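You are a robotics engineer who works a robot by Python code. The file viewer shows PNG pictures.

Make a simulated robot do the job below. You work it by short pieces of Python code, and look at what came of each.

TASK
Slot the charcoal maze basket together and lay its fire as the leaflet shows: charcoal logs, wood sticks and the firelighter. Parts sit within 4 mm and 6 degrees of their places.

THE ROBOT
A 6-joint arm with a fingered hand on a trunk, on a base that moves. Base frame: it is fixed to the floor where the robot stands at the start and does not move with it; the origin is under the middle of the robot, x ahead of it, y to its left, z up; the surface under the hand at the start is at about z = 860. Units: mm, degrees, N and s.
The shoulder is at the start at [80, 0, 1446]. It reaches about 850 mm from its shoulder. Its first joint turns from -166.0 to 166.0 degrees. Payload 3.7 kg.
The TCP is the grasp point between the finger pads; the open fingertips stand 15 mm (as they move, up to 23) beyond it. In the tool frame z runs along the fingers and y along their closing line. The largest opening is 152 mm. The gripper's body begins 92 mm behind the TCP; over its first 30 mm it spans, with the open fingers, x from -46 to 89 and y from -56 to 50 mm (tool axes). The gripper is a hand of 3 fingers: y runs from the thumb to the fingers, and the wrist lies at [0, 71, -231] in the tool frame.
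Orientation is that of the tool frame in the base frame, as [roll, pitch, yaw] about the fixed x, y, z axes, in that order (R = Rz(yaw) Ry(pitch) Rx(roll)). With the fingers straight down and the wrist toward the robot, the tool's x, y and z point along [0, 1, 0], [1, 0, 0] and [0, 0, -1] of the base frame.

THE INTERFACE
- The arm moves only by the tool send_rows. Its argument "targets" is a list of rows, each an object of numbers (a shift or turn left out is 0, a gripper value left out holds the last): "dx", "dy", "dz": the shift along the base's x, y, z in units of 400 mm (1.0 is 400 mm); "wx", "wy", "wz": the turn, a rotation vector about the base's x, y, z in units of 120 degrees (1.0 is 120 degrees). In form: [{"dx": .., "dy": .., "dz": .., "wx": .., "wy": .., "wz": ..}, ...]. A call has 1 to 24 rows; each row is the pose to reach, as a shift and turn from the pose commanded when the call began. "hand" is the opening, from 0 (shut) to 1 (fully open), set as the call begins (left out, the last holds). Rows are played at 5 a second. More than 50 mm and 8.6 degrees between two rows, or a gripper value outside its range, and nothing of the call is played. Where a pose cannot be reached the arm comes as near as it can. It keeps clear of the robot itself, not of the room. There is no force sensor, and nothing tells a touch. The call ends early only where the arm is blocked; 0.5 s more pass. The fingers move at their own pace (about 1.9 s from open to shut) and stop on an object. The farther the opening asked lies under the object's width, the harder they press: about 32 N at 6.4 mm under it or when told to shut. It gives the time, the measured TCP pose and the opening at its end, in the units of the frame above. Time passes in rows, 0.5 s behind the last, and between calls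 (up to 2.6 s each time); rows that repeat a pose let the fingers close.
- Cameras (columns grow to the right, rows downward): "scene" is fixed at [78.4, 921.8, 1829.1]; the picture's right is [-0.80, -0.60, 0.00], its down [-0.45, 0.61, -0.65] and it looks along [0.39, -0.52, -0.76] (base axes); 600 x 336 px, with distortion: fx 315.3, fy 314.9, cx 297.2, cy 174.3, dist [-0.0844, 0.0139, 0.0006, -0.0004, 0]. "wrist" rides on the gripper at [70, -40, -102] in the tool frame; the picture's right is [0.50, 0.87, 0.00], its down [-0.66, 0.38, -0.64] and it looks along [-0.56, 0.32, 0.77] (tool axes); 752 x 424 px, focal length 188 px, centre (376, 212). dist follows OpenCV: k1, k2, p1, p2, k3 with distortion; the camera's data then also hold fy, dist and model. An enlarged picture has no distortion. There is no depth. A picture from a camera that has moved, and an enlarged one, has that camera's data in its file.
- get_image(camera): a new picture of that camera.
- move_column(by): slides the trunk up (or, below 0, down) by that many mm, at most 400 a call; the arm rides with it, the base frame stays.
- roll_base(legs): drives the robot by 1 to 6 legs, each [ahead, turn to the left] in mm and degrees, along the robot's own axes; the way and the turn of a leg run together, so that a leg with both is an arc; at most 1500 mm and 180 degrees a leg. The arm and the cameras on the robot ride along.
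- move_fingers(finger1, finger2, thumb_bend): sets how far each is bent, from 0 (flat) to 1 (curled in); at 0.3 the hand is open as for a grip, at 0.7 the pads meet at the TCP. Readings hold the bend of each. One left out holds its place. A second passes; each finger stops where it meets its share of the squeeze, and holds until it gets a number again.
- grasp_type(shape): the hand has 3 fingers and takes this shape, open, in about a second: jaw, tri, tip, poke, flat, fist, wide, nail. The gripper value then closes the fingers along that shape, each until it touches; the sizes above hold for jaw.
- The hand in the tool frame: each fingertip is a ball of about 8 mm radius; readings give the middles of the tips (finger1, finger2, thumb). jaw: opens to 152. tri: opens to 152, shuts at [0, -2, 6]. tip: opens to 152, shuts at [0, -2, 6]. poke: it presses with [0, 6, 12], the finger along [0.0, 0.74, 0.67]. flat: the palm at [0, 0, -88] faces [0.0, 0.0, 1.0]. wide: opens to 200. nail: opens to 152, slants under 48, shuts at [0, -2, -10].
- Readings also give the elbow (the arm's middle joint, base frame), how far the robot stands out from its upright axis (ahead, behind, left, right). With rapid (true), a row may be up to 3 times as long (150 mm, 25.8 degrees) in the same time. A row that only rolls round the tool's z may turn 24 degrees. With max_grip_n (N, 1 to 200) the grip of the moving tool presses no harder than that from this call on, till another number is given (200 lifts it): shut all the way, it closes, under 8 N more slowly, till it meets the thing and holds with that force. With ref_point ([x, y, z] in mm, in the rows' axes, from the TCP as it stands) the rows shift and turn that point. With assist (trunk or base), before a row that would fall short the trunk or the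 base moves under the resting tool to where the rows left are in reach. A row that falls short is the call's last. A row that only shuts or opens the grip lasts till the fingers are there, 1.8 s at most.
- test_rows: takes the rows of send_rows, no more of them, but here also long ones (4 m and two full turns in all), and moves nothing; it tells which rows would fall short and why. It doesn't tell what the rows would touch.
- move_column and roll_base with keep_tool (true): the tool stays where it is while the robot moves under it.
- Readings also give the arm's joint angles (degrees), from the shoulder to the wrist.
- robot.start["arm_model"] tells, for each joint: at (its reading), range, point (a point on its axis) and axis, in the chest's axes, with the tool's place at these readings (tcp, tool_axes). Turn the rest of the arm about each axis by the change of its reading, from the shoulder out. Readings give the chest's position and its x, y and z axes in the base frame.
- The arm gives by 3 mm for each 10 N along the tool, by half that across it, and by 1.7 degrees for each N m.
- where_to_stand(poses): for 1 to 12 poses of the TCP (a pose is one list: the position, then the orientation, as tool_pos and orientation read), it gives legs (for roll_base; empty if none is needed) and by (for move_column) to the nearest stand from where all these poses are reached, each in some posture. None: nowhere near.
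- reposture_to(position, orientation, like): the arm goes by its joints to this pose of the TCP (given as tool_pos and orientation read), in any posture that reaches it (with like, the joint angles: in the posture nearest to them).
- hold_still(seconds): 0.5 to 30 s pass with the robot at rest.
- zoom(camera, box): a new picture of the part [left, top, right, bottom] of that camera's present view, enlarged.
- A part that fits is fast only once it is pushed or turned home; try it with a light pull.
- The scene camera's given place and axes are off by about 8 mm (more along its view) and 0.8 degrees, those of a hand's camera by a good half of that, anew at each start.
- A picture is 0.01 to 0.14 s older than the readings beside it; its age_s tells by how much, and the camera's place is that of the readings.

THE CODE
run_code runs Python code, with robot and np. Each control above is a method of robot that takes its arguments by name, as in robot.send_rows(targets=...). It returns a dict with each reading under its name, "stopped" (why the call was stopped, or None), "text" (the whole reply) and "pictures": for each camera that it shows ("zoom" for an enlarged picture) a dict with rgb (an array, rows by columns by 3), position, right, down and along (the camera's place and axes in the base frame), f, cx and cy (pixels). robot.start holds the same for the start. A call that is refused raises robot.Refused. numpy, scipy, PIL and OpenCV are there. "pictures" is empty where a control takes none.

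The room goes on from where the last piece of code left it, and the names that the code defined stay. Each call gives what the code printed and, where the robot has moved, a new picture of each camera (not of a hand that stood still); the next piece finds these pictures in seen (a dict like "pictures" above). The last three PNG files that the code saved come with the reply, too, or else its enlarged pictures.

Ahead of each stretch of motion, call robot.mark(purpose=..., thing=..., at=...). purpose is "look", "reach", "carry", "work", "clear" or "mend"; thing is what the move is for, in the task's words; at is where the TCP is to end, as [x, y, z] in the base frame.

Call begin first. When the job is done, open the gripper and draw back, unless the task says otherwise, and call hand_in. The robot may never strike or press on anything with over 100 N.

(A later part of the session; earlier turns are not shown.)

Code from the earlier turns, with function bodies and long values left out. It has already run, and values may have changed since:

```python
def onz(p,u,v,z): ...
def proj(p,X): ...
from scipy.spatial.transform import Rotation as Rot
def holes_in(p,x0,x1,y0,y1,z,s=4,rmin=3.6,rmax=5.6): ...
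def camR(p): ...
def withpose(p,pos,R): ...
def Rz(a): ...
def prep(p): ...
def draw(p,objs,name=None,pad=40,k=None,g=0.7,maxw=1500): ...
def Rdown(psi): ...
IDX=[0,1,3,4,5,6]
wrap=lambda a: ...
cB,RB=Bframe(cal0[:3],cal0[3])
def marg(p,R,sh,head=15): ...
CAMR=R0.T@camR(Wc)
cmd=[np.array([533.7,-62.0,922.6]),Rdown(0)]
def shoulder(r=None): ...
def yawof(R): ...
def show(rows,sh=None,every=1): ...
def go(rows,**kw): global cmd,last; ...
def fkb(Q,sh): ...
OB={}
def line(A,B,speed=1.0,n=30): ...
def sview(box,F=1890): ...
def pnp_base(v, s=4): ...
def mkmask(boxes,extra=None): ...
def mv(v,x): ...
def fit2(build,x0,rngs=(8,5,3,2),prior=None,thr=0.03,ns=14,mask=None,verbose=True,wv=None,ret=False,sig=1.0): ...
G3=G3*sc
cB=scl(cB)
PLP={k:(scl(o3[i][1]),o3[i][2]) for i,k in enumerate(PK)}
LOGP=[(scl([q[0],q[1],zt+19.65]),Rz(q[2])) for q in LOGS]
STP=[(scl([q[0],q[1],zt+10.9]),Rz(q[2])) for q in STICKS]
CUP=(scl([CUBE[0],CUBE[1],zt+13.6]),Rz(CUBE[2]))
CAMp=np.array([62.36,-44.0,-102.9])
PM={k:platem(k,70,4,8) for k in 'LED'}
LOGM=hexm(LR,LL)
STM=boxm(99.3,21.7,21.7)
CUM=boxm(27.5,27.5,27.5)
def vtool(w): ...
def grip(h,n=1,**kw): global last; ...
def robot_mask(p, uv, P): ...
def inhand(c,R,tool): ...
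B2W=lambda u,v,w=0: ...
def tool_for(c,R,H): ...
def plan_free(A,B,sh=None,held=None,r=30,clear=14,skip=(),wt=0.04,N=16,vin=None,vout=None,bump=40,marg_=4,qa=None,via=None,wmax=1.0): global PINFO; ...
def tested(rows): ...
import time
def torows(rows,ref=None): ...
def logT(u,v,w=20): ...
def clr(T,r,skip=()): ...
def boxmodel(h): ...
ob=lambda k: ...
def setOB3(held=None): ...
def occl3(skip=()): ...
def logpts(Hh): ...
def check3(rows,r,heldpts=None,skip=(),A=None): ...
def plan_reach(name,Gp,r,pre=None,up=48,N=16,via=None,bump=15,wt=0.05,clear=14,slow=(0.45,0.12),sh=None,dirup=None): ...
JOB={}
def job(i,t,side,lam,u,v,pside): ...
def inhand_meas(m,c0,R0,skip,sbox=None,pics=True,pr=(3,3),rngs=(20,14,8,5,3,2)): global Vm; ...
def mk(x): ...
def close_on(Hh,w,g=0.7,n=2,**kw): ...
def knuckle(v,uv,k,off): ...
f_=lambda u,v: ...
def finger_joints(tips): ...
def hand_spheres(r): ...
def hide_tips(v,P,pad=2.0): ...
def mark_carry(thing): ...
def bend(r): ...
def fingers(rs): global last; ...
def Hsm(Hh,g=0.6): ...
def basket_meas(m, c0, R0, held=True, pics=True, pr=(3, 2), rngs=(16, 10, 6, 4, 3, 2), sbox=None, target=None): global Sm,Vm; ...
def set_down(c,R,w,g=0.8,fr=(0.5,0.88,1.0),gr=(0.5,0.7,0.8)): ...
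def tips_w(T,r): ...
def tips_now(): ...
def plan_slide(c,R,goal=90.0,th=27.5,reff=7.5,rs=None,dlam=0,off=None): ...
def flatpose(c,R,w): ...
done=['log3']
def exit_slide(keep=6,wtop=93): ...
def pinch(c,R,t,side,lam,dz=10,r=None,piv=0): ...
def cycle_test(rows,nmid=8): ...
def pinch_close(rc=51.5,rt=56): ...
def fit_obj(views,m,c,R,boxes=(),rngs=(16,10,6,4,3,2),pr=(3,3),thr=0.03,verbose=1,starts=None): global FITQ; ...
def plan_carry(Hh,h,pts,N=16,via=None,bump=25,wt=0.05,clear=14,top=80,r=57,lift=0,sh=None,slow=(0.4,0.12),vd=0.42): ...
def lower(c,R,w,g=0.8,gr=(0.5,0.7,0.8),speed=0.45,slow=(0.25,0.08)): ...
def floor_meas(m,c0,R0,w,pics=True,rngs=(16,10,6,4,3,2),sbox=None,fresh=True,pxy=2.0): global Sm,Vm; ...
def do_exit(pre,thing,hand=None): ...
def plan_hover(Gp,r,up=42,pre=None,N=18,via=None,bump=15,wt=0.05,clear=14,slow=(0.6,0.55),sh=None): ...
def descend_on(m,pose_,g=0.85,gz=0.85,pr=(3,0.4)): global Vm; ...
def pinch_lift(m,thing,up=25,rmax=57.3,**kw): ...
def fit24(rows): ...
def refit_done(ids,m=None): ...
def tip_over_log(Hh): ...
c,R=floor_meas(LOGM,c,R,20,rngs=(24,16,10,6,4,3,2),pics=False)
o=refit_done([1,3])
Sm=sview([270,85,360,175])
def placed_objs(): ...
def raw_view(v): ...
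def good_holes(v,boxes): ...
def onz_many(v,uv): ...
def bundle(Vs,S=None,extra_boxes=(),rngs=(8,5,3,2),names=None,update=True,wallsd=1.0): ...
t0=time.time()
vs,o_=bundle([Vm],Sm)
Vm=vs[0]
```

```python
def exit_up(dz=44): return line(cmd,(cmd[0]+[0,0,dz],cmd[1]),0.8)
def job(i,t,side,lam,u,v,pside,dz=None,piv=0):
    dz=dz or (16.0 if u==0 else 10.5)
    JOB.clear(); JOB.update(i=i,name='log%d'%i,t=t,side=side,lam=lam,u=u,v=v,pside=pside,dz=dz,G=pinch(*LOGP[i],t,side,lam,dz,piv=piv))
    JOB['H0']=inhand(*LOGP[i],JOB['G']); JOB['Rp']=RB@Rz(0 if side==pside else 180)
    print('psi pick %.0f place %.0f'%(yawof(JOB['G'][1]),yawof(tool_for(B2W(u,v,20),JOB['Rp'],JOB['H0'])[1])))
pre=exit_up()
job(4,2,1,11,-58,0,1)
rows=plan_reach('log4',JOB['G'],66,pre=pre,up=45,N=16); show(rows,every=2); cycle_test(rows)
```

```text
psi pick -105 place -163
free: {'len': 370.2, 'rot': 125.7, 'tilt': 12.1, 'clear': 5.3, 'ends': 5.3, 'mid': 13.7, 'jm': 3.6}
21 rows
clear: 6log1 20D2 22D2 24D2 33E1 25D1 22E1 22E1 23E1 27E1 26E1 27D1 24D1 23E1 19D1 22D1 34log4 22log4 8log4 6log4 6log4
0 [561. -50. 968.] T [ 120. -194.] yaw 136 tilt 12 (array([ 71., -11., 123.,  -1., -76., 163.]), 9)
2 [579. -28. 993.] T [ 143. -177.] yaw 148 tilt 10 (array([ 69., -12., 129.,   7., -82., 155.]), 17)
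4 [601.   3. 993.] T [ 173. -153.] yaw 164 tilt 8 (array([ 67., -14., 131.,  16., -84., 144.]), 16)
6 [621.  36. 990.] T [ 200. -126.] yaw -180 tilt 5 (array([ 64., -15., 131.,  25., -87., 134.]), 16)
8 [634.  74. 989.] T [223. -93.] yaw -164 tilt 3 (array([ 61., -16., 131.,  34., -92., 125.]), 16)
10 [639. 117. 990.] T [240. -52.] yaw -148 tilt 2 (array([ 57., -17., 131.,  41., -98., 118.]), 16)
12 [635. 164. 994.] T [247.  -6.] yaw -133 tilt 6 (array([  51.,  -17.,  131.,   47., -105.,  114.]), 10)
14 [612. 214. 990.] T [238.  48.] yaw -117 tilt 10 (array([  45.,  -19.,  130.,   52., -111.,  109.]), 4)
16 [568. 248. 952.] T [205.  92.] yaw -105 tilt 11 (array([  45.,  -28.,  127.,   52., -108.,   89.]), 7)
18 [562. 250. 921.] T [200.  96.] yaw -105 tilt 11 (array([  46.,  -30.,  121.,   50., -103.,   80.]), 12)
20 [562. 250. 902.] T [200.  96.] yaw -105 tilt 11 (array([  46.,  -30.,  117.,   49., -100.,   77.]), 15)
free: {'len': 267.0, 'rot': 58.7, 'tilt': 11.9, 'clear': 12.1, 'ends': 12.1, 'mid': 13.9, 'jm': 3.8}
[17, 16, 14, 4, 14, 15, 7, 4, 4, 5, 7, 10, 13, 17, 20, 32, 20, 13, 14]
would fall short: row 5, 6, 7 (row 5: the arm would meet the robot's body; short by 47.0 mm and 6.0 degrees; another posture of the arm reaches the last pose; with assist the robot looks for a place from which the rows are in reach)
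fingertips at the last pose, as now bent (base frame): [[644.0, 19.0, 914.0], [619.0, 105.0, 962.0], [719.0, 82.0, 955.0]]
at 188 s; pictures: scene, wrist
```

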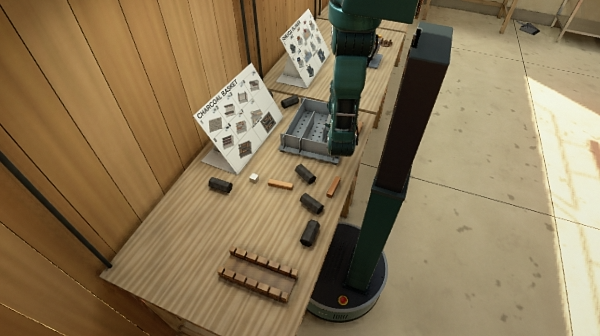

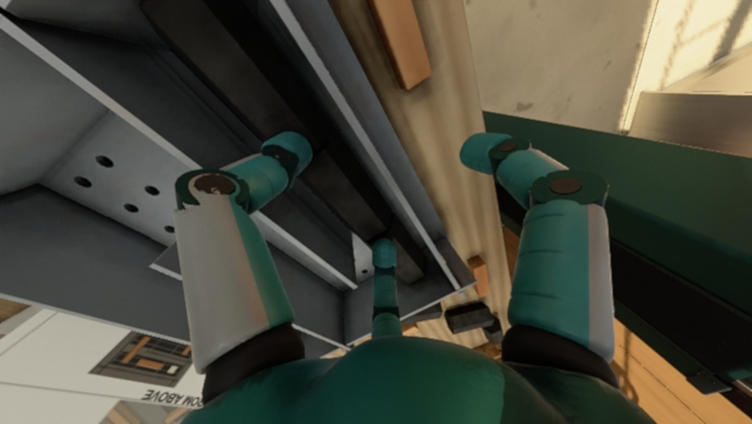

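```python
def elbow_local(T):
    sh=shoulder(); m,q=marg(*T,*sh); _,_,J=fkb(q[IDX][None],sh); return Rz(sh[1]).T@(J[2][0]-sh[0]),q[IDX]
def reach_ok(T,via=()):
    y0=yawof(cmd[1]); seq=[(cmd[0]+[0,0,60],cmd[1])]+list(via)+[(T[0]+[0,0,45],T[1]),T]
    t=robot.test_rows(targets=torows(seq))['text']; return 'ok' if t.startswith('every') else t[:110]
mid=(np.array([660,120,990.]),Rdown(-148))
for i,t,side,lam,piv in[(4,2,1,l,p) for l in(4,8,11) for p in(0,-6,-12)]+[(5,2,1,l,p) for l in(15,20,25) for p in(0,-10)]+[(6,2,-1,0,0),(6,2,-1,4,0)]:
    T=pinch(*LOGP[i],t,side,lam,10.5 if piv==0 else 4,piv=piv); e,q_=elbow_local(T); eu,qu=elbow_local((T[0]+[0,0,45],T[1]))
    print(i,lam,piv,'elbow',e.round(0),eu.round(0)[:2],'q',q_.round(0),'J6up %.0f'%qu[4],'%.0f %s'%clr(T,66,skip=('log%d'%i,'table')),reach_ok(T,[mid]+([(np.array([560,420,970.]),Rdown(-70))] if i>4 else [])))
```

```text
4 4 0 elbow [-123.   78. -311.] [-126.   80.] q [ 32. -31. 119.  44. -91.  87.] J6up -97 7 stick0 would fall short: row 3, 4 (row 3: the arm would meet the robot's body; short by 69.0 mm and 17.0 degrees; no 
4 4 -6 elbow [-139.   91. -300.] [-145.   95.] q [ 33. -35. 119.  45. -84.  79.] J6up -90 0 stick0 would fall short: row 3, 4 (row 3: the arm would meet the robot's body; short by 88.0 mm and 22.0 degrees; ano
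4 4 -12 elbow [-153.  105. -288.] [-161.  110.] q [ 34. -39. 119.  46. -78.  71.] J6up -84 0 stick0 would fall short: row 3, 4 (row 3: the arm would meet the robot's body; short by 98.0 mm and 26.0 degrees; ano
4 8 0 elbow [-109.   93. -312.] [-112.   96.] q [ 40. -31. 118.  47. -96.  81.] J6up -102 14 stick0 would fall short: row 3, 4 (row 3: the arm would meet the robot's body; short by 56.0 mm and 14.0 degrees; ano
4 8 -6 elbow [-119.  111. -302.] [-124.  116.] q [ 43. -34. 118.  48. -92.  72.] J6up -98 7 stick0 would fall short: row 3, 4 (row 3: the arm would meet the robot's body; short by 76.0 mm and 20.0 degrees; ano
4 8 -12 elbow [-122.  134. -291.] [-129.  141.] q [ 48. -38. 118.  49. -89.  62.] J6up -95 7 stick0 would fall short: row 3, 4 (row 3: the arm would meet the robot's body; short by 88.0 mm and 23.0 degrees; ano
4 11 0 elbow [ -97.  101. -313.] [-100.  104.] q [  46.  -30.  117.   49. -100.   77.] J6up -106 18 stick0 would fall short: row 3, 4 (row 3: the arm would meet the robot's body; short by 41.0 mm and 10.0 degrees; ano
4 11 -6 elbow [-102.  121. -304.] [-107.  127.] q [ 50. -33. 116.  49. -97.  67.] J6up -103 12 stick0 ok
4 11 -12 elbow [ -98.  146. -295.] [-104.  154.] q [ 56. -37. 117.  49. -97.  56.] J6up -102 12 stick0 ok
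5 15 0 elbow [-102. -190. -267.] [-108. -200.] q [-62. -45. 119.  16. -21. 162.] J6up -28 39 stick0 would fall short: row 3, 4, 5 (row 3: the arm would meet the robot's body; short by 196.0 mm and 48.0 degrees;
5 15 -10 elbow [  98. -174. -279.] [ 104. -184.] q [-120.  -41.  117.  -58.  -56. -108.] J6up -60 41 stick0 would fall short: row 3, 4, 5 (row 3: the arm would meet the robot's body; short by 196.0 mm and 48.0 degrees;
5 20 0 elbow [-147. -170. -259.] [-156. -181.] q [-49. -47. 117.  55. -20. 117.] J6up -25 39 stick0 would fall short: row 3, 4, 5 (row 3: the arm would meet the robot's body; short by 196.0 mm and 48.0 degrees;
5 20 -10 elbow [ 162. -124. -276.] [ 173. -132.] q [-143.  -42.  115.  -64.  -73.  -90.] J6up -77 41 stick0 would fall short: row 3, 4, 5 (row 3: the arm would meet the robot's body; short by 196.0 mm and 48.0 degrees;
5 25 0 elbow [   3.  221. -262.] [  3. 236.] q [  91.  -46.  114.   25. -129.   25.] J6up -136 39 stick0 would fall short: row 3, 4, 5 (row 3: the arm would meet the robot's body; short by 196.0 mm and 48.0 degrees;
5 25 -10 elbow [ 200.  -23. -278.] [215. -24.] q [-174.  -42.  112.  -60.  -98.  -74.] J6up -102 41 stick0 would fall short: row 3, 4, 5 (row 3: the arm would meet the robot's body; short by 196.0 mm and 48.0 degrees;
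6 0 0 elbow [  -4.  -16. -343.] [ -3. -13.] q [ -77.   -9.  104.   40. -102.   85.] J6up -110 19 log5 would fall short: row 3, 4, 5 (row 3: the arm would meet the robot's body; short by 196.0 mm and 48.0 degrees;
6 4 0 elbow [  -3.  -12. -343.] [ -3. -10.] q [ -74.   -8.  103.   44. -104.   82.] J6up -111 19 log5 would fall short: row 3, 4, 5 (row 3: the arm would meet the robot's body; short by 196.0 mm and 48.0 degrees;
at 188 s; pictures: scene, wrist
```

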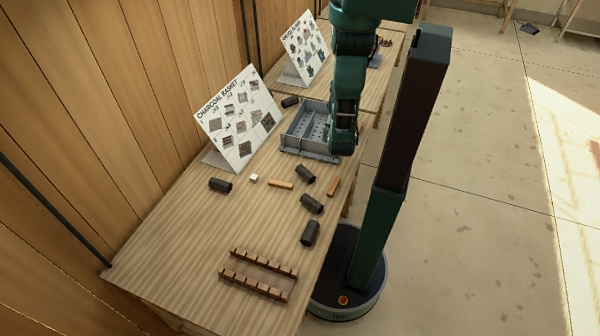

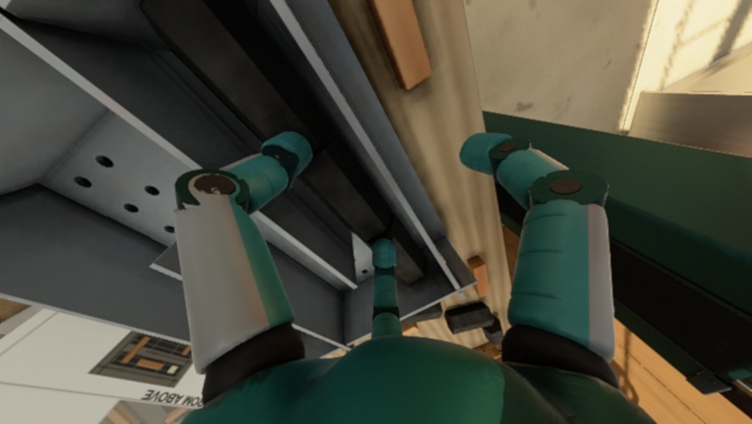

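```python
def marg2(T,sh):
    m,q=marg(*T,*sh)
    if q is None: return -99,0
    _,_,J=fkb(q[IDX][None],sh); e=Rz(sh[1]).T@(J[2][0]-sh[0]); me=max(e[0]+88,abs(e[1])-135)/4
    return min(m,me),q[6]
sh0=shoulder(); hd=np.array([np.cos(np.radians(sh0[1])),np.sin(np.radians(sh0[1])),0])
for b in(130,170,210):
    shb=(sh0[0]-hd*b,sh0[1]); print('=== back',b)
    for i in(4,5,6):
        for t in range(3):
            for side in(1,-1):
                P=pinch(*LOGP[i],t,side,17); m=[marg2((P[0]+[0,0,z],P[1]),shb) for z in(0,45)]
                if min(m[0][0],m[1][0])>2: print(' log',i,'t',t,'side',side,'psi %.0f'%yawof(P[1]),'m %.0f %.0f J7 %.0f'%(m[0][0],m[1][0],m[0][1]),'%.0f %s'%clr(P,66,skip=('log%d'%i,'table')))
    for t in range(3):
        for side in(1,-1):
            s=''
            for u in(-58,0,58):
                P=pinch(*logT(u,0),t,side,17); Pp=pinch(*logT(u*1.45,0),t,side,17,dz=38,piv=-27*np.sign(u)); m=[marg2(X,shb) for X in(P,(P[0]+[0,0,82],P[1]),Pp)]; s+=' | %3.0f %3.0f %3.0f J7 %4.0f'%(m[0][0],m[1][0],m[2][0],m[0][1])
            if marg2(P,shb)[0]>3: print(' place t',t,'side',side,'psi %.0f'%yawof(P[1]),s)
```

```text
=== back 130
 log 4 t 1 side 1 psi 135 m 6 7 J7 -109 27 stick0
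 log 4 t 2 side 1 psi -105 m 14 14 J7 92 27 stick0
 log 5 t 0 side -1 psi -157 m 11 11 J7 -143 28 stick1
 log 5 t 1 side 1 psi 143 m 8 9 J7 -76 40 stick0
 log 6 t 0 side 1 psi -46 m 16 17 J7 107 22 log5
 log 6 t 2 side 1 psi -166 m 21 21 J7 -94 22 log5
 place t 0 side -1 psi 137  |  17   9   6 J7 -155 |  10   3   8 J7 -162 |   5  -1  24 J7 -167
 place t 1 side 1 psi 77  |  28  13  12 J7  -89 |  34  19  29 J7  -95 |  39  24  38 J7  -99
 place t 1 side -1 psi -103  |   1 -14  -7 J7   88 |   3 -12  -2 J7   80 |   7  -8  14 J7   71
 place t 2 side 1 psi -163  |  25  27  33 J7  117 |  32  33  32 J7  111 |  37  36  30 J7  105
=== back 170
 log 4 t 1 side 1 psi 135 m 16 17 J7 -110 27 stick0
 log 4 t 2 side 1 psi -105 m 22 22 J7 94 27 stick0
 log 5 t 0 side -1 psi -157 m 15 15 J7 -150 28 stick1
 log 5 t 1 side 1 psi 143 m 12 12 J7 -84 40 stick0
 log 6 t 0 side 1 psi -46 m 20 20 J7 100 22 log5
 log 6 t 2 side 1 psi -166 m 21 21 J7 -100 22 log5
 place t 0 side -1 psi 137  |  20  12   9 J7 -152 |  15   7  12 J7 -157 |  10   3  29 J7 -162
 place t 1 side 1 psi 77  |  28  14  14 J7  -85 |  34  19  29 J7  -90 |  38  25  46 J7  -94
 place t 2 side 1 psi -163  |  31  32  38 J7  120 |  37  38  37 J7  114 |  34  40  35 J7  107
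=== back 210
 log 4 t 1 side 1 psi 135 m 26 27 J7 -110 27 stick0
 log 4 t 2 side 1 psi -105 m 31 27 J7 95 27 stick0
 log 5 t 0 side -1 psi -157 m 16 12 J7 -156 28 stick1
 log 5 t 1 side 1 psi 143 m 17 18 J7 -89 40 stick0
 log 5 t 2 side 1 psi -97 m 12 11 J7 105 39 stick0
 log 6 t 0 side 1 psi -46 m 25 26 J7 95 22 log5
 log 6 t 1 side -1 psi -106 m 10 6 J7 162 18 log5
 log 6 t 2 side 1 psi -166 m 23 23 J7 -104 22 log5
 place t 0 side -1 psi 137  |  24  16  12 J7 -148 |  19  11  16 J7 -153 |  16   8  29 J7 -156
 place t 1 side 1 psi 77  |  29  15  17 J7  -82 |  35  21  30 J7  -86 |  25  27  35 J7  -89
 place t 2 side 1 psi -163  |  37  35  38 J7  123 |  43  42  43 J7  116 |  25  45  42 J7  107
at 188 s; pictures: none, as the robot has not moved
```

```python
pre=exit_up()
job(0,2,1,12,58,0,1)
rows=plan_reach('log0',JOB['G'],66,pre=pre,up=42,N=18,slow=(0.5,0.12)); show(rows,every=2); cycle_test(rows)
```

```text
psi pick -75 place -163
free: {'len': 612.2, 'rot': 150.8, 'tilt': 12.0, 'clear': 5.3, 'ends': 5.3, 'mid': 13.6, 'jm': 8.9}
23 rows
clear: 7log1 18D2 20D2 25D1 23E1 23E1 22L1 23E1 26E1 24E1 23L1 29L1 60L1 62leaflet 46leaflet 21leaflet 14leaflet 23leaflet 31log0 24log0 9log0 6log0 6log0
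0 [561. -50. 973.] T [ 120. -194.] yaw 136 tilt 12 (array([ 71., -11., 123.,  -1., -77., 163.]), 9)
2 [598.  -7. 993.] T [ 167. -162.] yaw 150 tilt 10 (array([ 62., -13., 130.,   4., -82., 160.]), 12)
4 [640.  46. 992.] T [ 222. -121.] yaw 167 tilt 8 (array([ 51., -14., 131.,   8., -81., 156.]), 16)
6 [672. 107. 989.] T [268. -71.] yaw -177 tilt 6 (array([ 39., -16., 131.,  13., -79., 153.]), 16)
8 [694. 173. 987.] T [306. -12.] yaw -160 tilt 4 (array([ 26., -16., 130.,  17., -77., 149.]), 17)
10 [712. 242. 985.] T [342.  50.] yaw -144 tilt 5 (array([ 14., -14., 128.,  22., -76., 145.]), 19)
12 [729. 314. 982.] T [377. 115.] yaw -127 tilt 6 (array([  4.,  -8., 121.,  27., -77., 140.]), 26)
14 [747. 389. 977.] T [414. 182.] yaw -111 tilt 7 (array([ -5.,  -0., 111.,  34., -77., 132.]), 36)
16 [770. 458. 966.] T [453. 243.] yaw -94 tilt 9 (array([-10.,  11.,  94.,  42., -79., 120.]), 36)
18 [789. 496. 949.] T [482. 275.] yaw -79 tilt 11 (array([-11.,  21.,  74.,  50., -82., 103.]), 33)
20 [789. 497. 923.] T [483. 276.] yaw -75 tilt 12 (array([-10.,  24.,  64.,  52., -81.,  94.]), 34)
22 [789. 497. 903.] T [483. 276.] yaw -75 tilt 12 (array([-10.,  25.,  58.,  53., -78.,  90.]), 37)
free: {'len': 577.9, 'rot': 87.8, 'tilt': 12.4, 'clear': 12.0, 'ends': 12.0, 'mid': 12.6, 'jm': 13.5}
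[14, 16, 22, 37, 31, 22, 29, 25, 22, 19, 16, 14, 14, 15, 19, 30, 37, 42, 45]
every row is in reach
fingertips at the last pose, as now bent (base frame): [[697.0, -152.0, 962.0], [672.0, -65.0, 917.0], [767.0, -72.0, 956.0]]
at 188 s; pictures: scene, wrist
```

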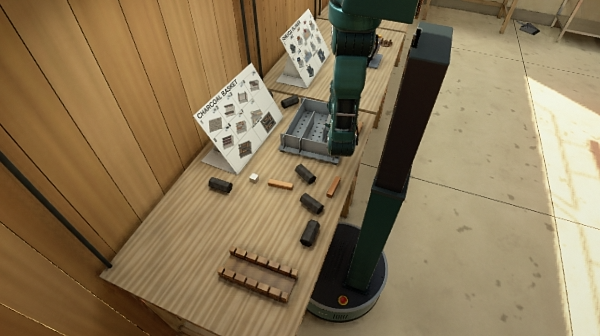

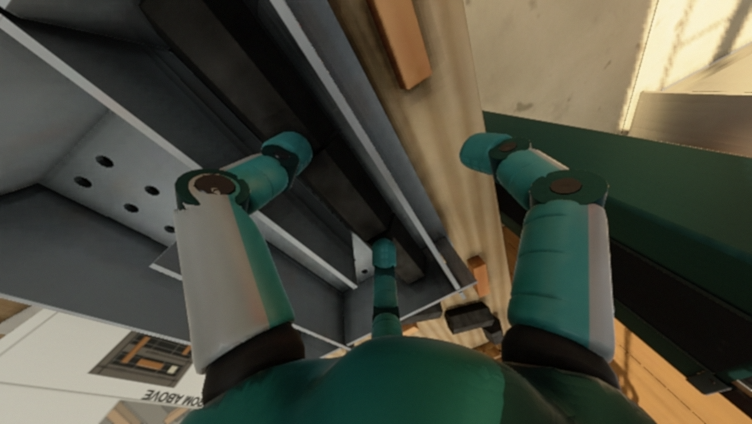

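```python
_setOB3=setOB3
def setOB3(held=None,infl=10):
    _setOB3(held); c_,R_,h_=OB['leaflet']; OB['leaflet']=(c_,R_,h_+infl)
do_exit(pre,'charcoal log')
rows=plan_reach('log0',JOB['G'],66,up=42,N=18,slow=(0.6,0.12)); tested(rows); assert PINFO['mid']>10
robot.mark(purpose='reach',thing='charcoal log',at=JOB['G'][0].tolist())
go(rows,hand=117/152)
H=inhand_meas(LOGM,*LOGP[JOB['i']],(JOB['name'],),pr=(3,0.5),pics=False)
Sm=sview([280,95,365,170]); _=bundle([],Sm,update=False); draw(Sm,_[1],'a.png',maxw=1100,g=0.55);
```

```text
t 189.2 pos [560.3 -50.4 985.5] err [-0.57 -0.15  0.74] rot [0.1  0.05 0.07] w 105.9 stop None
  r [59.75 62.06 60.6 ] z [7.4 5.9 6.2] q [ 71. -10. 126.  -1. -80. 163.]
free: {'len': 618.5, 'rot': 150.9, 'tilt': 12.0, 'clear': 5.3, 'ends': 5.3, 'mid': 12.3, 'jm': 8.9}
22 rows
clear: 20D2 21D2 23D1 22E1 23E1 22L1 23E1 28D1 24E1 23L1 32L1 58leaflet 56leaflet 43leaflet 20leaflet 12leaflet 20leaflet 32log0 24log0 9log0 6log0 6log0
t 194.1 pos [790.2 495.6 902.1] err [ 0.84 -1.23 -0.49] rot [-0.02 -0.01  0.15] w 117.2 stop None
  r [66.35 66.95 67.3 ] z [7.6 6.  7.7] q [-10.  25.  57.  53. -77.  90.]
obj corr [-0.56 -0.37  1.02  1.07 -0.54  0.27] score 96 n 152 inl 0.81
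in hand - plan [ 0.46 -1.66 -2.12] (object axes [0.46 1.19 2.41] ) rot [ 1.23 -0.4   0.11]
holes []
n 810 med 0.12 inl 0.93 sd 
cam []
walls {'L1': [0.0, 0.0, 0.0, 0.0], 'L2': [-0.1, -0.3, -0.0, 0.1], 'E1': [-0.1, 0.1, 0.1, 0.0], 'E2': [-0.2, -0.2, -0.4, 0.0], 'D1': [-0.0, -0.1, -0.1, -0.0], 'D2': [0.1, -0.1, -0.2, -0.0]}
  log3 [ 91.1 -72.9  20. ] yaw 0.6
  log1 [-88.2 -74.1  20. ] yaw 0.3
  log2 [  2.2 -73.5  20. ] yaw -0.5
at 194 s; pictures: scene, wrist, z.png, a.png
```

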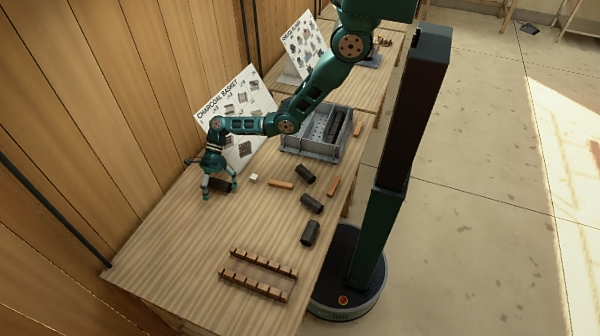

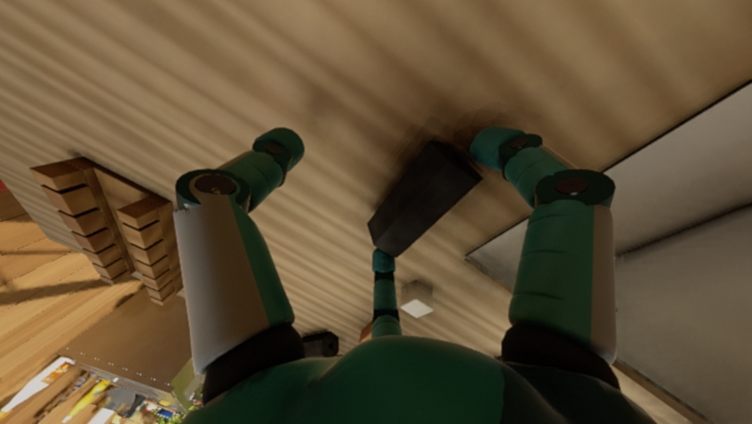

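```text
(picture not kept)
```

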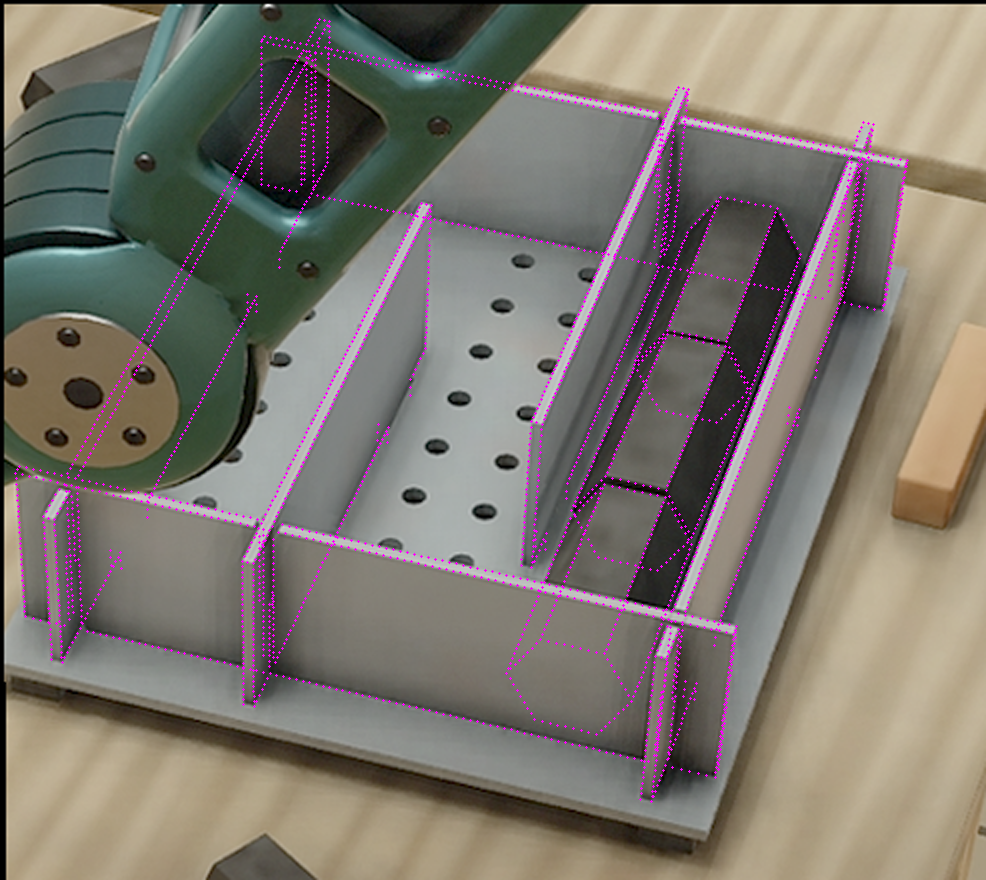

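```python
H=pinch_lift(LOGM,'charcoal log')
rows=plan_carry(H,80,logpts(H),N=18,slow=(0.45,0.45)); show(rows,every=3); tested(rows)
```

```text
t 195.1 pos [789.3 495.8 900.9] err [-0.06 -1.03 -1.69] rot [-0.05  0.09  0.15] w 84.4 stop None
  r [56.51 54.87 58.3 ] z [6.2 5.7 6.6] q [-10.  25.  57.  53. -77.  90.]
  bend [0.45, 0.45, 0.44]
obj corr [ 0.76 -0.31 -0.02  0.62 -0.61 -0.07] score 82 n 126 inl 0.83
in hand - plan [ 1.56 -2.85 -2.22] (object axes [1.56 2.32 2.77] ) rot [ 1.96 -1.   -0.16]
t 195.9 pos [788.4 496.6 926.7] err [-0.96 -0.23 -0.89] rot [-0.02 -0.01  0.15] w 84.4 stop None
  r [56.51 55.13 58.3 ] z [6.2 5.8 6.6] q [-10.  24.  65.  52. -81.  95.]
obj corr [-0.99  0.64 -0.77 -0.24  0.56 -0.28] score 98 n 123 inl 0.90
in hand - plan [ 1.14 -2.67 -1.84] (object axes [1.14 2.23 2.35] ) rot [ 1.82 -0.29 -0.67]
free: {'len': 602.9, 'rot': 87.1, 'tilt': 12.3, 'clear': 9.8, 'ends': 9.8, 'mid': 12.7, 'jm': 10.5}
14 rows
clear: 32h:table 14leaflet 7leaflet 26h:leaflet 43h:leaflet 57h:leaflet 27h:L1 14h:L1 15h:L1 16h:E1 16h:D1 16h:D1 16h:D1 25h:D1
0 [783. 488. 947.] T [475. 269.] yaw -80 tilt 12 (array([-10.,  19.,  76.,  51., -82., 103.]), 33)
3 [742. 363. 989.] T [402. 158.] yaw -98 tilt 12 (array([  6.,   1., 110.,  49., -91., 117.]), 24)
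6 [ 739.  219. 1003.] T [362.  20.] yaw -117 tilt 11 (array([  34.,   -3.,  118.,   52., -100.,  115.]), 15)
9 [ 725.   75. 1006.] T [ 311. -115.] yaw -136 tilt 11 (array([  59.,    2.,  114.,   53., -104.,  112.]), 11)
12 [ 700.  -61. 1004.] T [ 252. -240.] yaw -157 tilt 11 (array([  76.,   10.,  103.,   52., -100.,  111.]), 15)
13 [ 698.  -68. 1000.] T [ 249. -247.] yaw -162 tilt 11 (array([ 77.,   9., 103.,  50., -97., 113.]), 18)
at 196 s; pictures: scene, wrist, z.png, a.png
```

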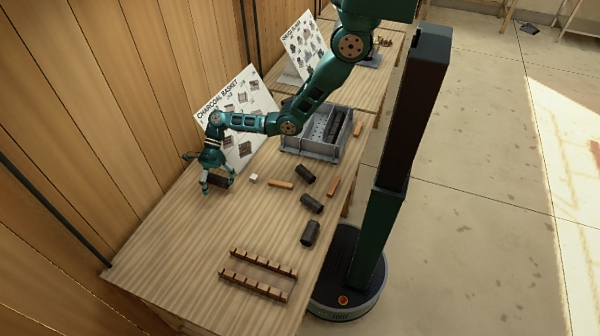

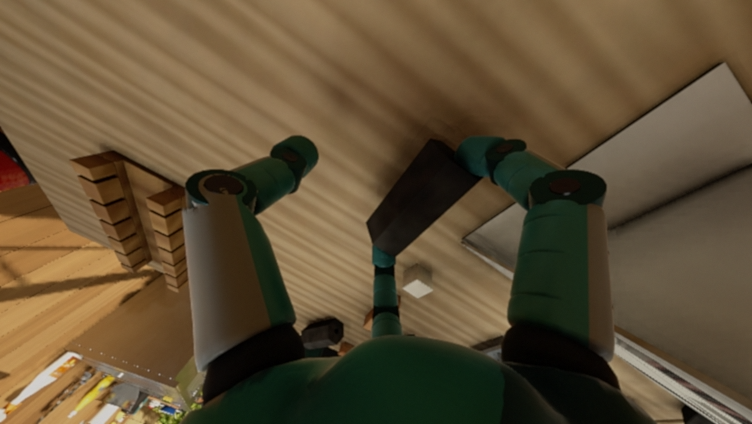

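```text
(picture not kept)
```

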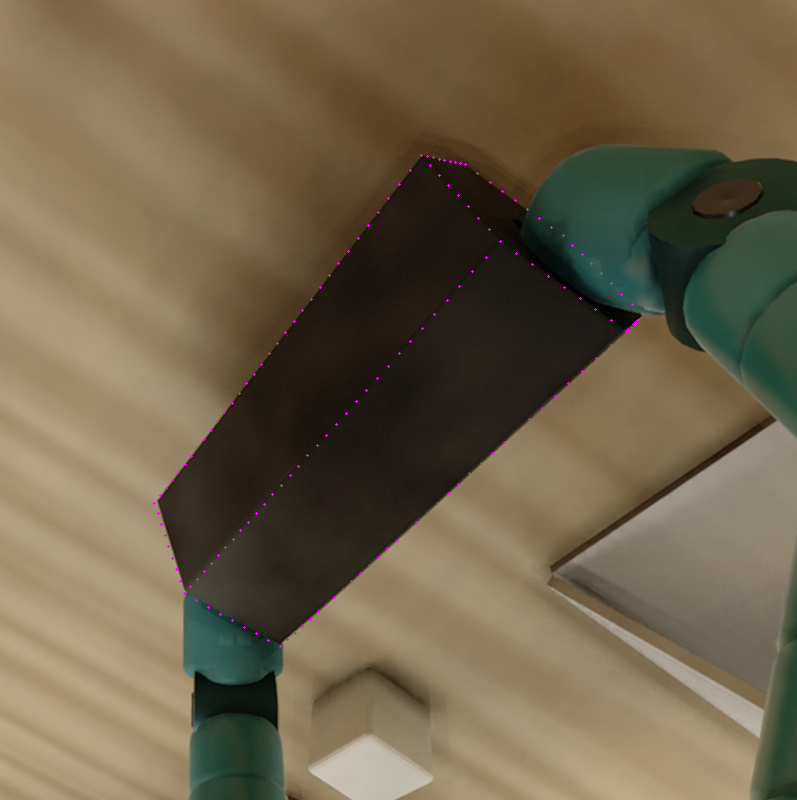

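```python
LI=[10]
def setOB3(held=None):
    _setOB3(held); c_,R_,h_=OB['leaflet']; OB['leaflet']=(c_,R_,h_+LI[0])
LI[0]=22; rows=plan_carry(H,10,logpts(H),N=22,slow=(0.4,0.12),via=[np.array([735,440,975.])]); LI[0]=10; tested(rows)
go(rows)
c,R,H=basket_meas(LOGM,*H,pr=(0.8,0.8),pics=False)
assert abs((RB.T@(c-cB))[2]-30)<3.5
JOB['v']=0.6
set_down(c,R,19.7)
pv,Rv=cmd; c,R=floor_meas(LOGM,B2W(58,0,20),JOB['Rp'],20)
JOB['v']=0; rows=plan_slide(c-RB[:,1]*0.8,R,goal=89.6,reff=8.2); tested(rows)
```

```text
free: {'len': 615.6, 'rot': 87.1, 'tilt': 12.3, 'clear': 9.8, 'ends': 9.8, 'mid': 13.5, 'jm': 11.1}
19 rows
clear: 29leaflet 13leaflet 6leaflet 22h:leaflet 39h:leaflet 53h:leaflet 39h:L1 15h:E1 15h:E1 17h:E1 17h:D1 18h:D1 17h:D1 22h:D1 21h:D2 12h:D2 9E2 8E2 8E2
t 200.0 pos [698.4 -69.7 931.1] err [-0.05 -1.53  1.02] rot [-0.13  0.07 -0.08] w 84.1 stop None
  r [56.51 54.7  58.3 ] z [6.2 5.8 6.6] q [ 77.   8.  90.  50. -87. 102.]
n 384 med 0.43 inl 0.85 sd 
cam corr [ 0.61  0.68 -0.27  0.1   0.19 -0.07]
vision-cmd [ 0.55 -0.34  1.37]
obj corr [ 0.01 -0.46 -7.64 -3.77  0.06  0.26] score 61 n 159 inl 0.86
object uvw [58.56 -0.84 23.84] rot [-3.32 -0.09  0.19]
Traceback (most recent call last):
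  File "code156", line 7, in <module>
    assert abs((RB.T@(c-cB))[2]-30)<3.5
           ^^^^^^^^^^^^^^^^^^^^^^^^^^^^
AssertionError
at 200 s; pictures: scene, wrist, z.png
```

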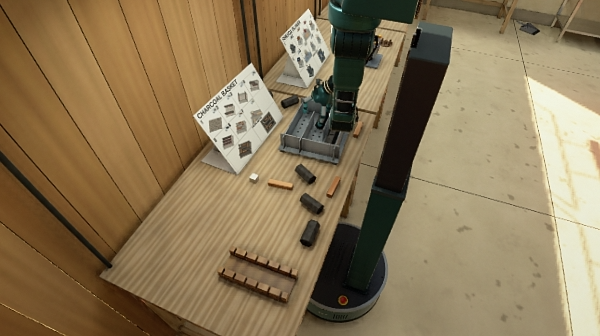

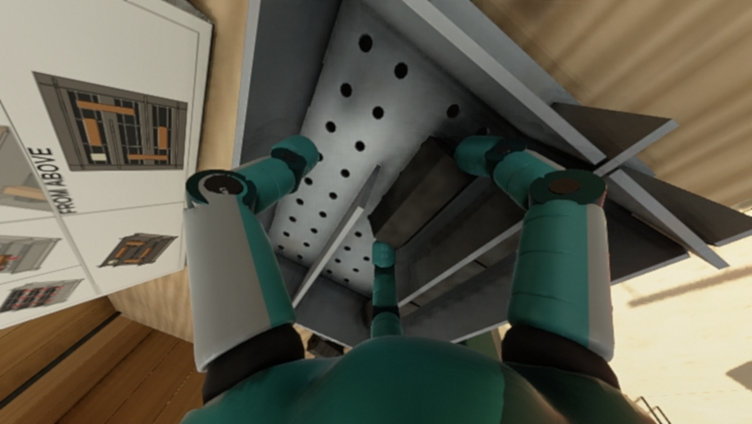

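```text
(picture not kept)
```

```python
c,R,H=basket_meas(LOGM,*H,pr=(3,3),pics=False)
draw(Vm,[(LOGM,c,R)],'a.png',pad=200,maxw=1100,g=0.55); print(tip_over_log(H)); print(tips_w(vtool(Vm),[56,55,58]))
Sm=sview([185,55,360,200],F=1100); draw(Sm,[ob('leafstand'),(boxmodel(OB['leaflet'][2]-LI[0]),*OB['leaflet'][:2]),(CUM,*CUP),(STM,*STP[0])]+[(PM[k[0]],*PLP[k]) for k in PLP],'b.png',maxw=1300);
```

```text
n 384 med 0.44 inl 0.84 sd 
cam corr [ 0.6   0.67 -0.27  0.1   0.19 -0.07]
vision-cmd [ 0.55 -0.35  1.37]
obj corr [-0.03 -0.16 -0.42 -0.16 -0.07  0.07] score 136 n 159 inl 0.91
object uvw [58.53 -1.03 23.43] rot [-3.48 -0.16  0.26]
[[ 47.43  -1.65  16.03]
 [-49.56  -2.25  16.5 ]]
[[105.92  -1.48  39.65]
 [  9.79  -2.    40.  ]
 [ 56.58  82.53  55.65]]
at 200 s; pictures: z.png, a.png, b.png
```

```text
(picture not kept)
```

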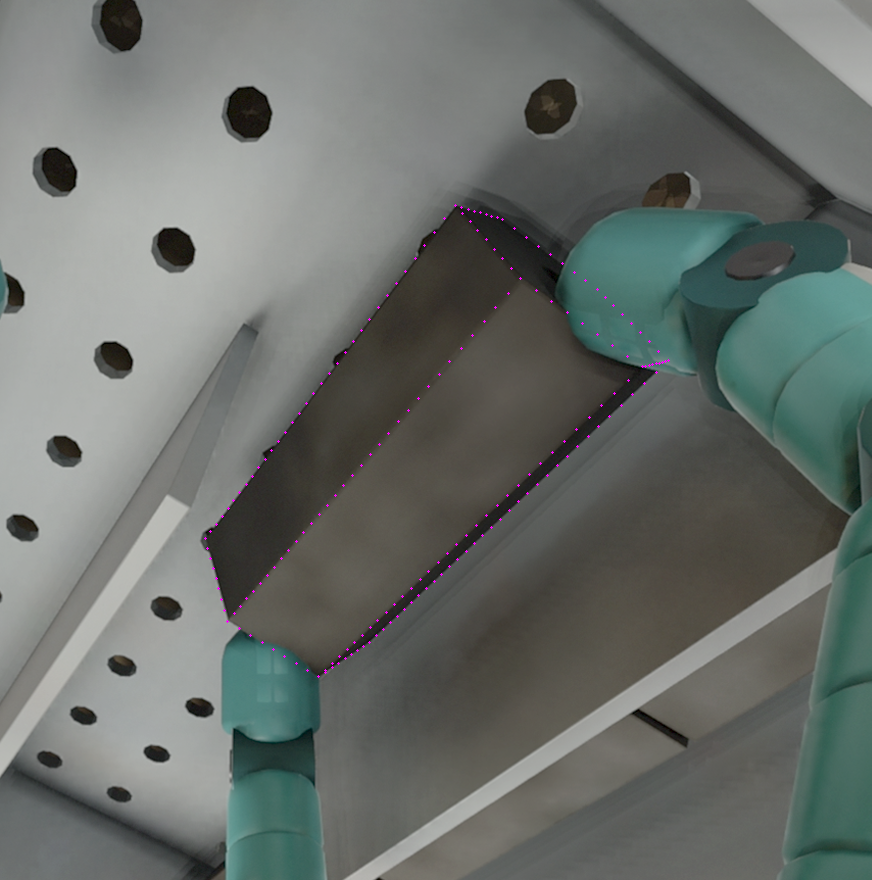

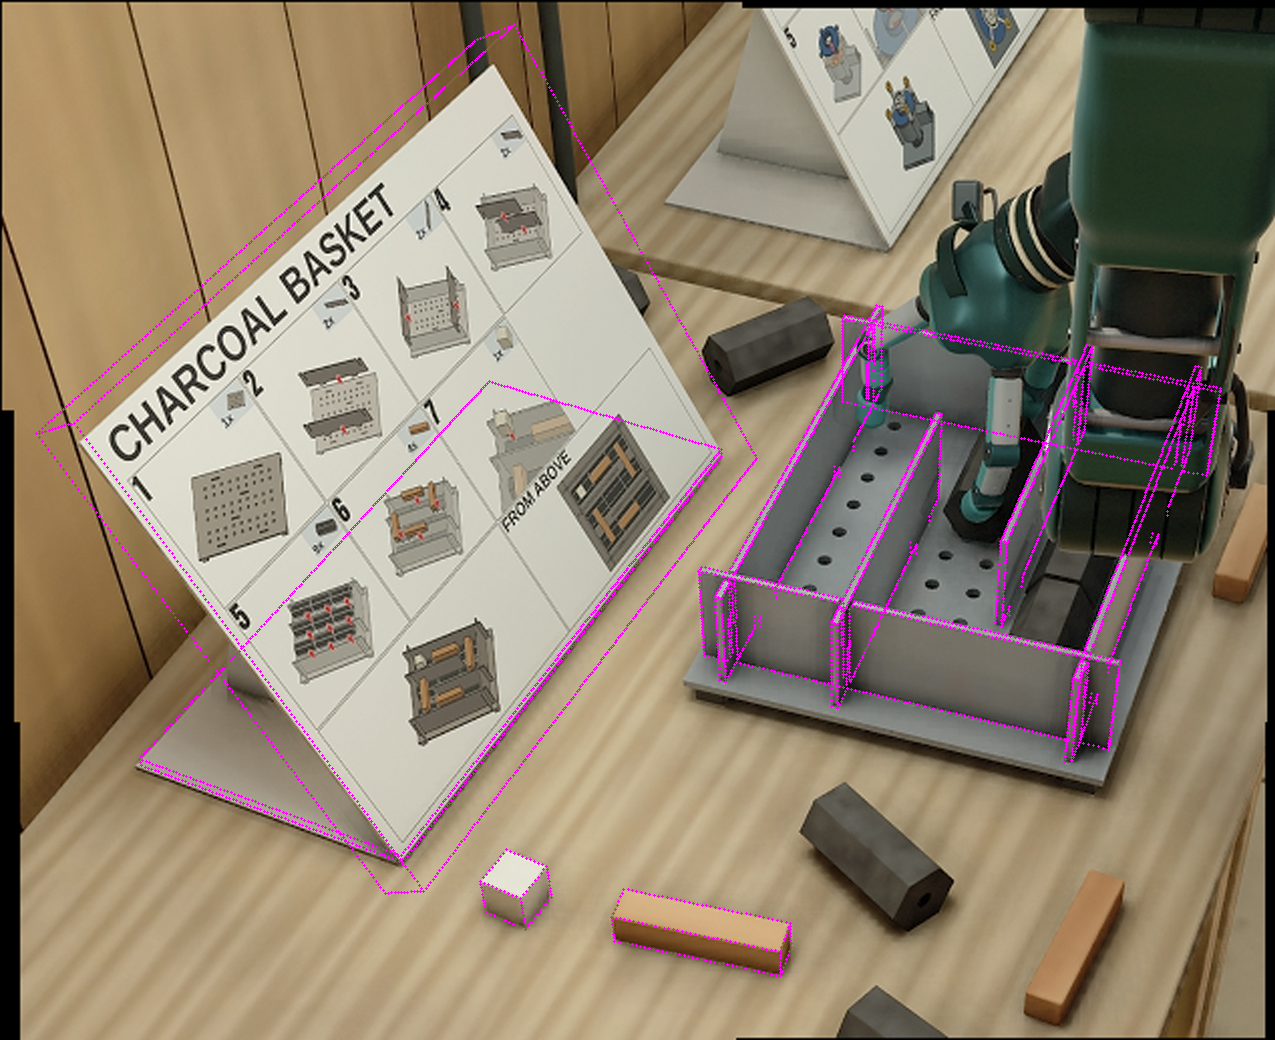

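```python
JOB['v']=0.6
set_down(c,R,19.8,fr=(0.7,1.0),gr=(0.7,0.7,0.8))
c,R=floor_meas(LOGM,B2W(58,0,20),JOB['Rp'],20,pics=False)
JOB['v']=0; rows=plan_slide(c-RB[:,1]*0.8,R,goal=89.6,reff=8.2); tested(rows)
ks=[k for k in range(3) if k!=JOB['t']]; OFF=(RB.T@(c-cB))[0]-tips_w(vtool(Vm),56)[ks,0].mean(); print(OFF)
robot.mark(purpose='work',thing='charcoal log',at=rows[-1][0].tolist())
grip(109/152)
c,R=floor_meas(LOGM,c,R,20)
rows=plan_slide(c,R,goal=89.6,reff=8.2,off=np.clip(OFF,-1,1))[1:]
```

```text
move [-0.28  0.18 -2.55] [ 2.44  0.11 -0.21]
t 200.6 pos [698.4 -68.  929.7] err [-0.14 -0.15  2.17] rot [-0.29  0.27  0.12] w 84.1 stop None
  r [56.51 54.7  58.3 ] z [6.2 5.8 6.6] q [ 78.   8.  88.  52. -87. 100.]
n 362 med 0.4 inl 0.82 sd 
cam corr [ 0.38 -0.62 -0.4   0.22  0.25  0.01]
vision-cmd [ 0.5  -0.5   1.44]
obj corr [ 0.26  0.26  0.13 -0.32 -0.09  0.11] score 130 n 159 inl 0.96
object uvw [58.26  0.26 20.13] rot [-0.32 -0.11  0.11]
I 1 tip offset 0.4 from 3.0 to 38.2 tip v -5.3 -> -1.4 -> -0.9
clear: 5E2 5E2 8L1 8L1 7D2 7D2 6E2 6E2
W to log [3.2, 8.2, 20.2, 29.8, 35.6, 35.6, 35.6] joint margin [28, 31, 35, 39, 43, 43, 45, 45] max turn 6.5
1.1844023573997688
t 202.0 pos [699.  -67.2 927. ] err [ 0.46  0.65 -0.53] rot [-0.    0.37  0.12] w 106.9 stop None
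  r [62.16 62.42 62.  ] z [6.  6.3 6.7] q [ 78.   8.  88.  52. -87. 100.]
n 362 med 0.41 inl 0.81 sd 
cam corr [ 1.76 -0.9  -0.32  0.07  0.15 -0.06]
vision-cmd [-0.05 -0.14  0.16]
obj corr [-0.22 -0.15  0.04 -0.01 -0.09 -0.08] score 153 n 176 inl 0.96
object uvw [58.04  0.11 20.04] rot [-0.01 -0.12  0.02]
I 1 tip offset 1.0 from 2.4 to 37.8 tip v -4.9 -> 0.3 -> 0.2
clear: 5E2 6E2 6L1 6L1 7L1 8D2 7E2 6E2
W to log [2.8, 8.4, 20.5, 30.2, 35.9, 35.9, 35.9] joint margin [28, 31, 35, 39, 43, 43, 44, 45] max turn 6.5
at 202 s; pictures: scene, wrist, z.png, a.png
```

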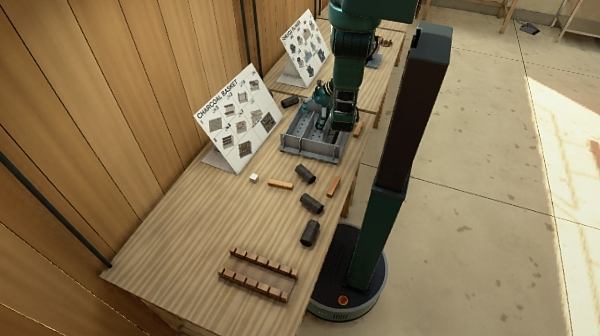

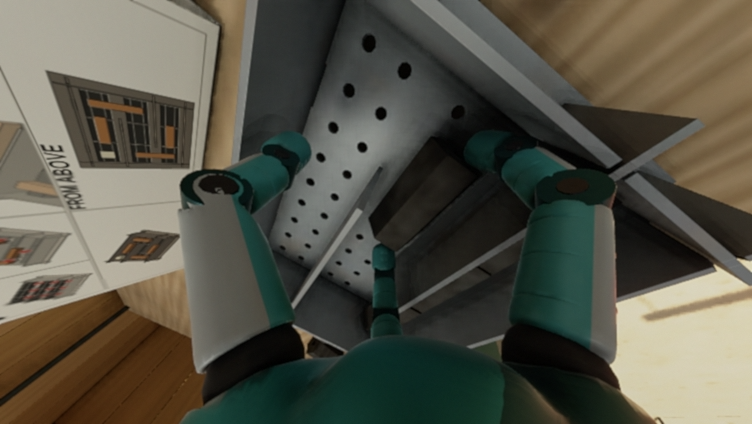

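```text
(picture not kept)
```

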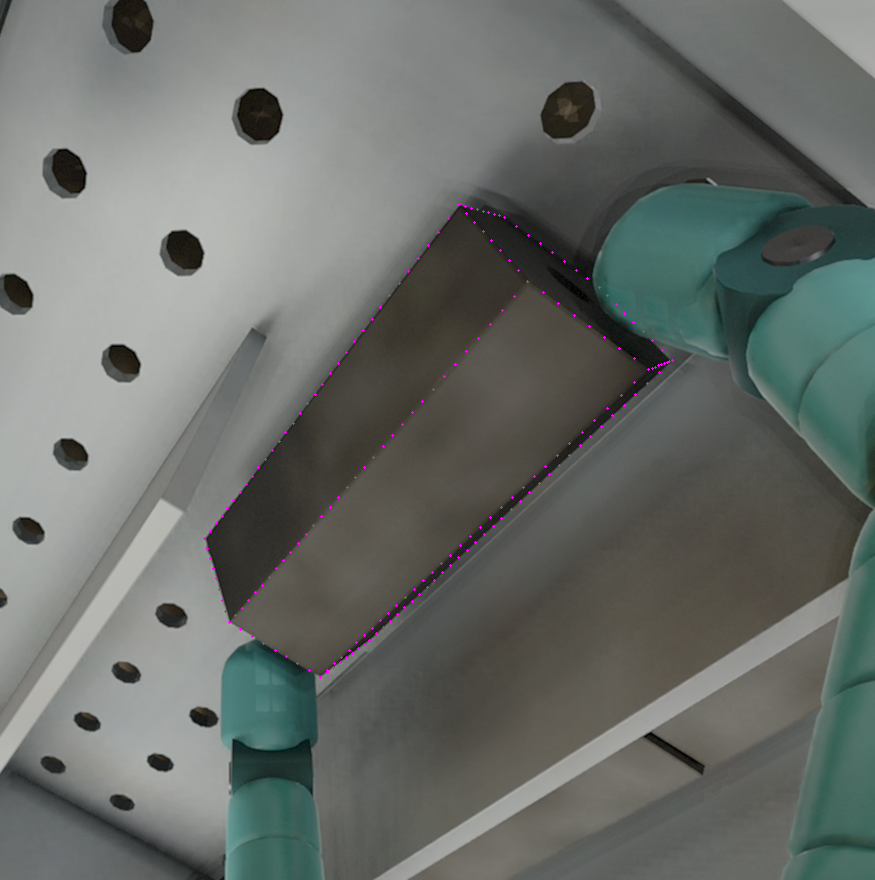

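```python
go(rows)
c,R=floor_meas(LOGM,B2W(90,0,20),JOB['Rp'],20,rngs=(24,16,10,6,4,3,2),pics=False)
LOGP[0]=flatpose(c,R,20); done.append('log0')
vs,o_=bundle([Vm],None,names=['log0']); draw(vs[0],o_[6:],'a.png',pad=250,maxw=1000,g=0.55)
pre=exit_slide()
job(6,2,-1,2,-58,74,1)
rows=plan_hover(JOB['G'],66,up=40,pre=pre,N=22); show(rows,every=2); cycle_test(rows)
```

```text
t 203.7 pos [710.6 -89.3 949.6] err [ 0.29 -0.69 -1.07] rot [-0.09  0.06  0.11] w 107.5 stop None
  r [62.16 62.46 62.  ] z [6.  6.3 6.7] q [ 75.  -5. 102.  51. -69.  81.]
n 305 med 0.39 inl 0.74 sd 
cam corr [ 0.36 -0.18  0.32 -0.11  0.1   0.1 ]
vision-cmd [ 0.9  -0.96  0.18]
obj corr [ 0.34 -0.04 -0.13  0.02  0.02  0.46] score 137 n 169 inl 0.92
object uvw [90.34 -0.04 19.87] rot [ 0.02 -0.    0.46]
holes [17]
n 346 med 0.2 inl 0.92 sd 
cam [ 0.08 -0.16  0.62 -0.08  0.06  0.1 ]
walls {'L1': [0.5, -0.0, -0.0, -0.0], 'L2': [-0.0, 0.0, -0.0, -0.0], 'E1': [0.0, 0.0, 0.0, 0.0], 'E2': [-0.3, -0.1, -0.0, -0.1], 'D1': [-0.2, -0.3, 0.2, -0.1], 'D2': [-0.1, 0.3, -0.5, 0.0]}
  log0 [90.2 -0.2 20. ] yaw 0.5
psi pick 14 place -163
free: {'len': 687.1, 'rot': 176.0, 'tilt': 14.6, 'clear': 6.6, 'ends': 6.6, 'mid': 13.8, 'jm': 3.9}
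24 rows
clear: 6log0 15D2 24E2 32E2 35D1 35D1 23E1 23E1 26E1 24E1 28L1 52log4 48log4 45log4 42log4 42log4 37log5 34log5 32log5 29log5 27log5 25log5 25log6 25log6
0 [709. -84. 967.] T [ 255. -265.] yaw -160 tilt 25 (array([ 76.,  -2., 105.,  50., -77.,  90.]), 38)
2 [708. -80. 993.] T [ 255. -261.] yaw -161 tilt 15 (array([ 77.,   7., 102.,  51., -91., 106.]), 24)
4 [ 700.    9. 1001.] T [ 270. -172.] yaw -144 tilt 13 (array([  71.,    1.,  113.,   53., -103.,  104.]), 12)
6 [686.  97. 998.] T [279. -84.] yaw -127 tilt 11 (array([  61.,   -6.,  121.,   54., -109.,  101.]), 6)
8 [663. 179. 991.] T [278.   1.] yaw -110 tilt 10 (array([  48.,  -13.,  126.,   53., -111.,   97.]), 4)
10 [632. 244. 979.] T [265.  72.] yaw -94 tilt 8 (array([  32.,  -17.,  127.,   51., -111.,   93.]), 4)
12 [595. 293. 968.] T [242. 129.] yaw -77 tilt 7 (array([  17.,  -20.,  127.,   50., -111.,   91.]), 4)
14 [556. 330. 961.] T [214. 175.] yaw -60 tilt 6 (array([   0.,  -21.,  126.,   48., -111.,   89.]), 4)
16 [511. 362. 955.] T [179. 218.] yaw -43 tilt 6 (array([ -18.,  -21.,  125.,   48., -109.,   90.]), 6)
18 [458. 390. 950.] T [135. 258.] yaw -26 tilt 5 (array([ -39.,  -20.,  124.,   47., -106.,   92.]), 9)
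20 [402. 415. 944.] T [ 88. 296.] yaw -9 tilt 4 (array([ -59.,  -16.,  120.,   46., -104.,   94.]), 11)
22 [357. 433. 939.] T [ 49. 325.] yaw 8 tilt 3 (array([ -74.,  -10.,  114.,   44., -107.,   93.]), 8)
23 [354. 434. 938.] T [ 46. 327.] yaw 14 tilt 2 (array([ -75.,   -8.,  112.,   44., -110.,   90.]), 5)
free: {'len': 553.0, 'rot': 176.6, 'tilt': 2.3, 'clear': 12.1, 'ends': 12.1, 'mid': 13.0, 'jm': 2.2}
[17, 4, 4, 5, 10, 5, 5, 2, 5, 5, 4, 4, 6, 9, 17, 26, 41, 28, 21, 22]
every row is in reach
fingertips at the last pose, as now bent (base frame): [[714.0, 39.0, 914.0], [686.0, 130.0, 964.0], [789.0, 111.0, 941.0]]
at 204 s; pictures: scene, wrist, z.png, a.png
```

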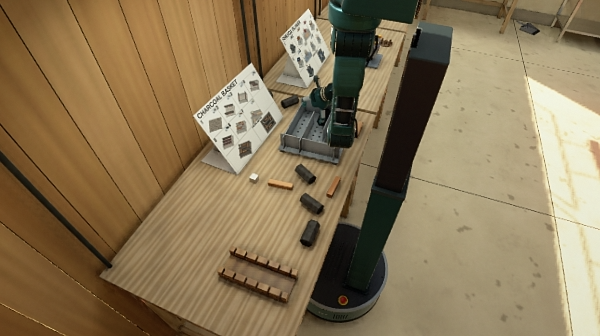

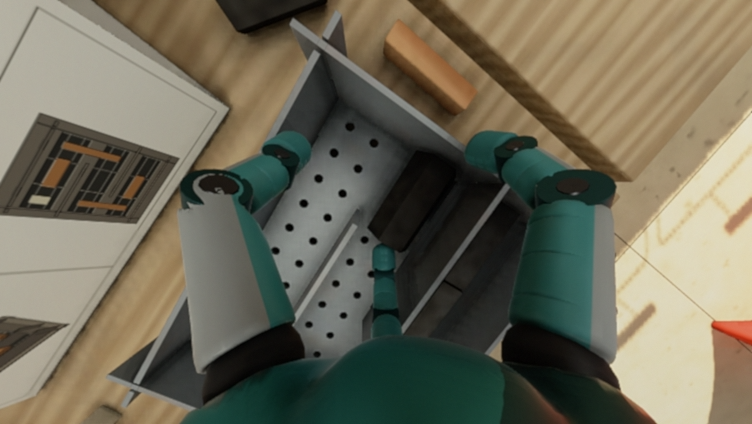

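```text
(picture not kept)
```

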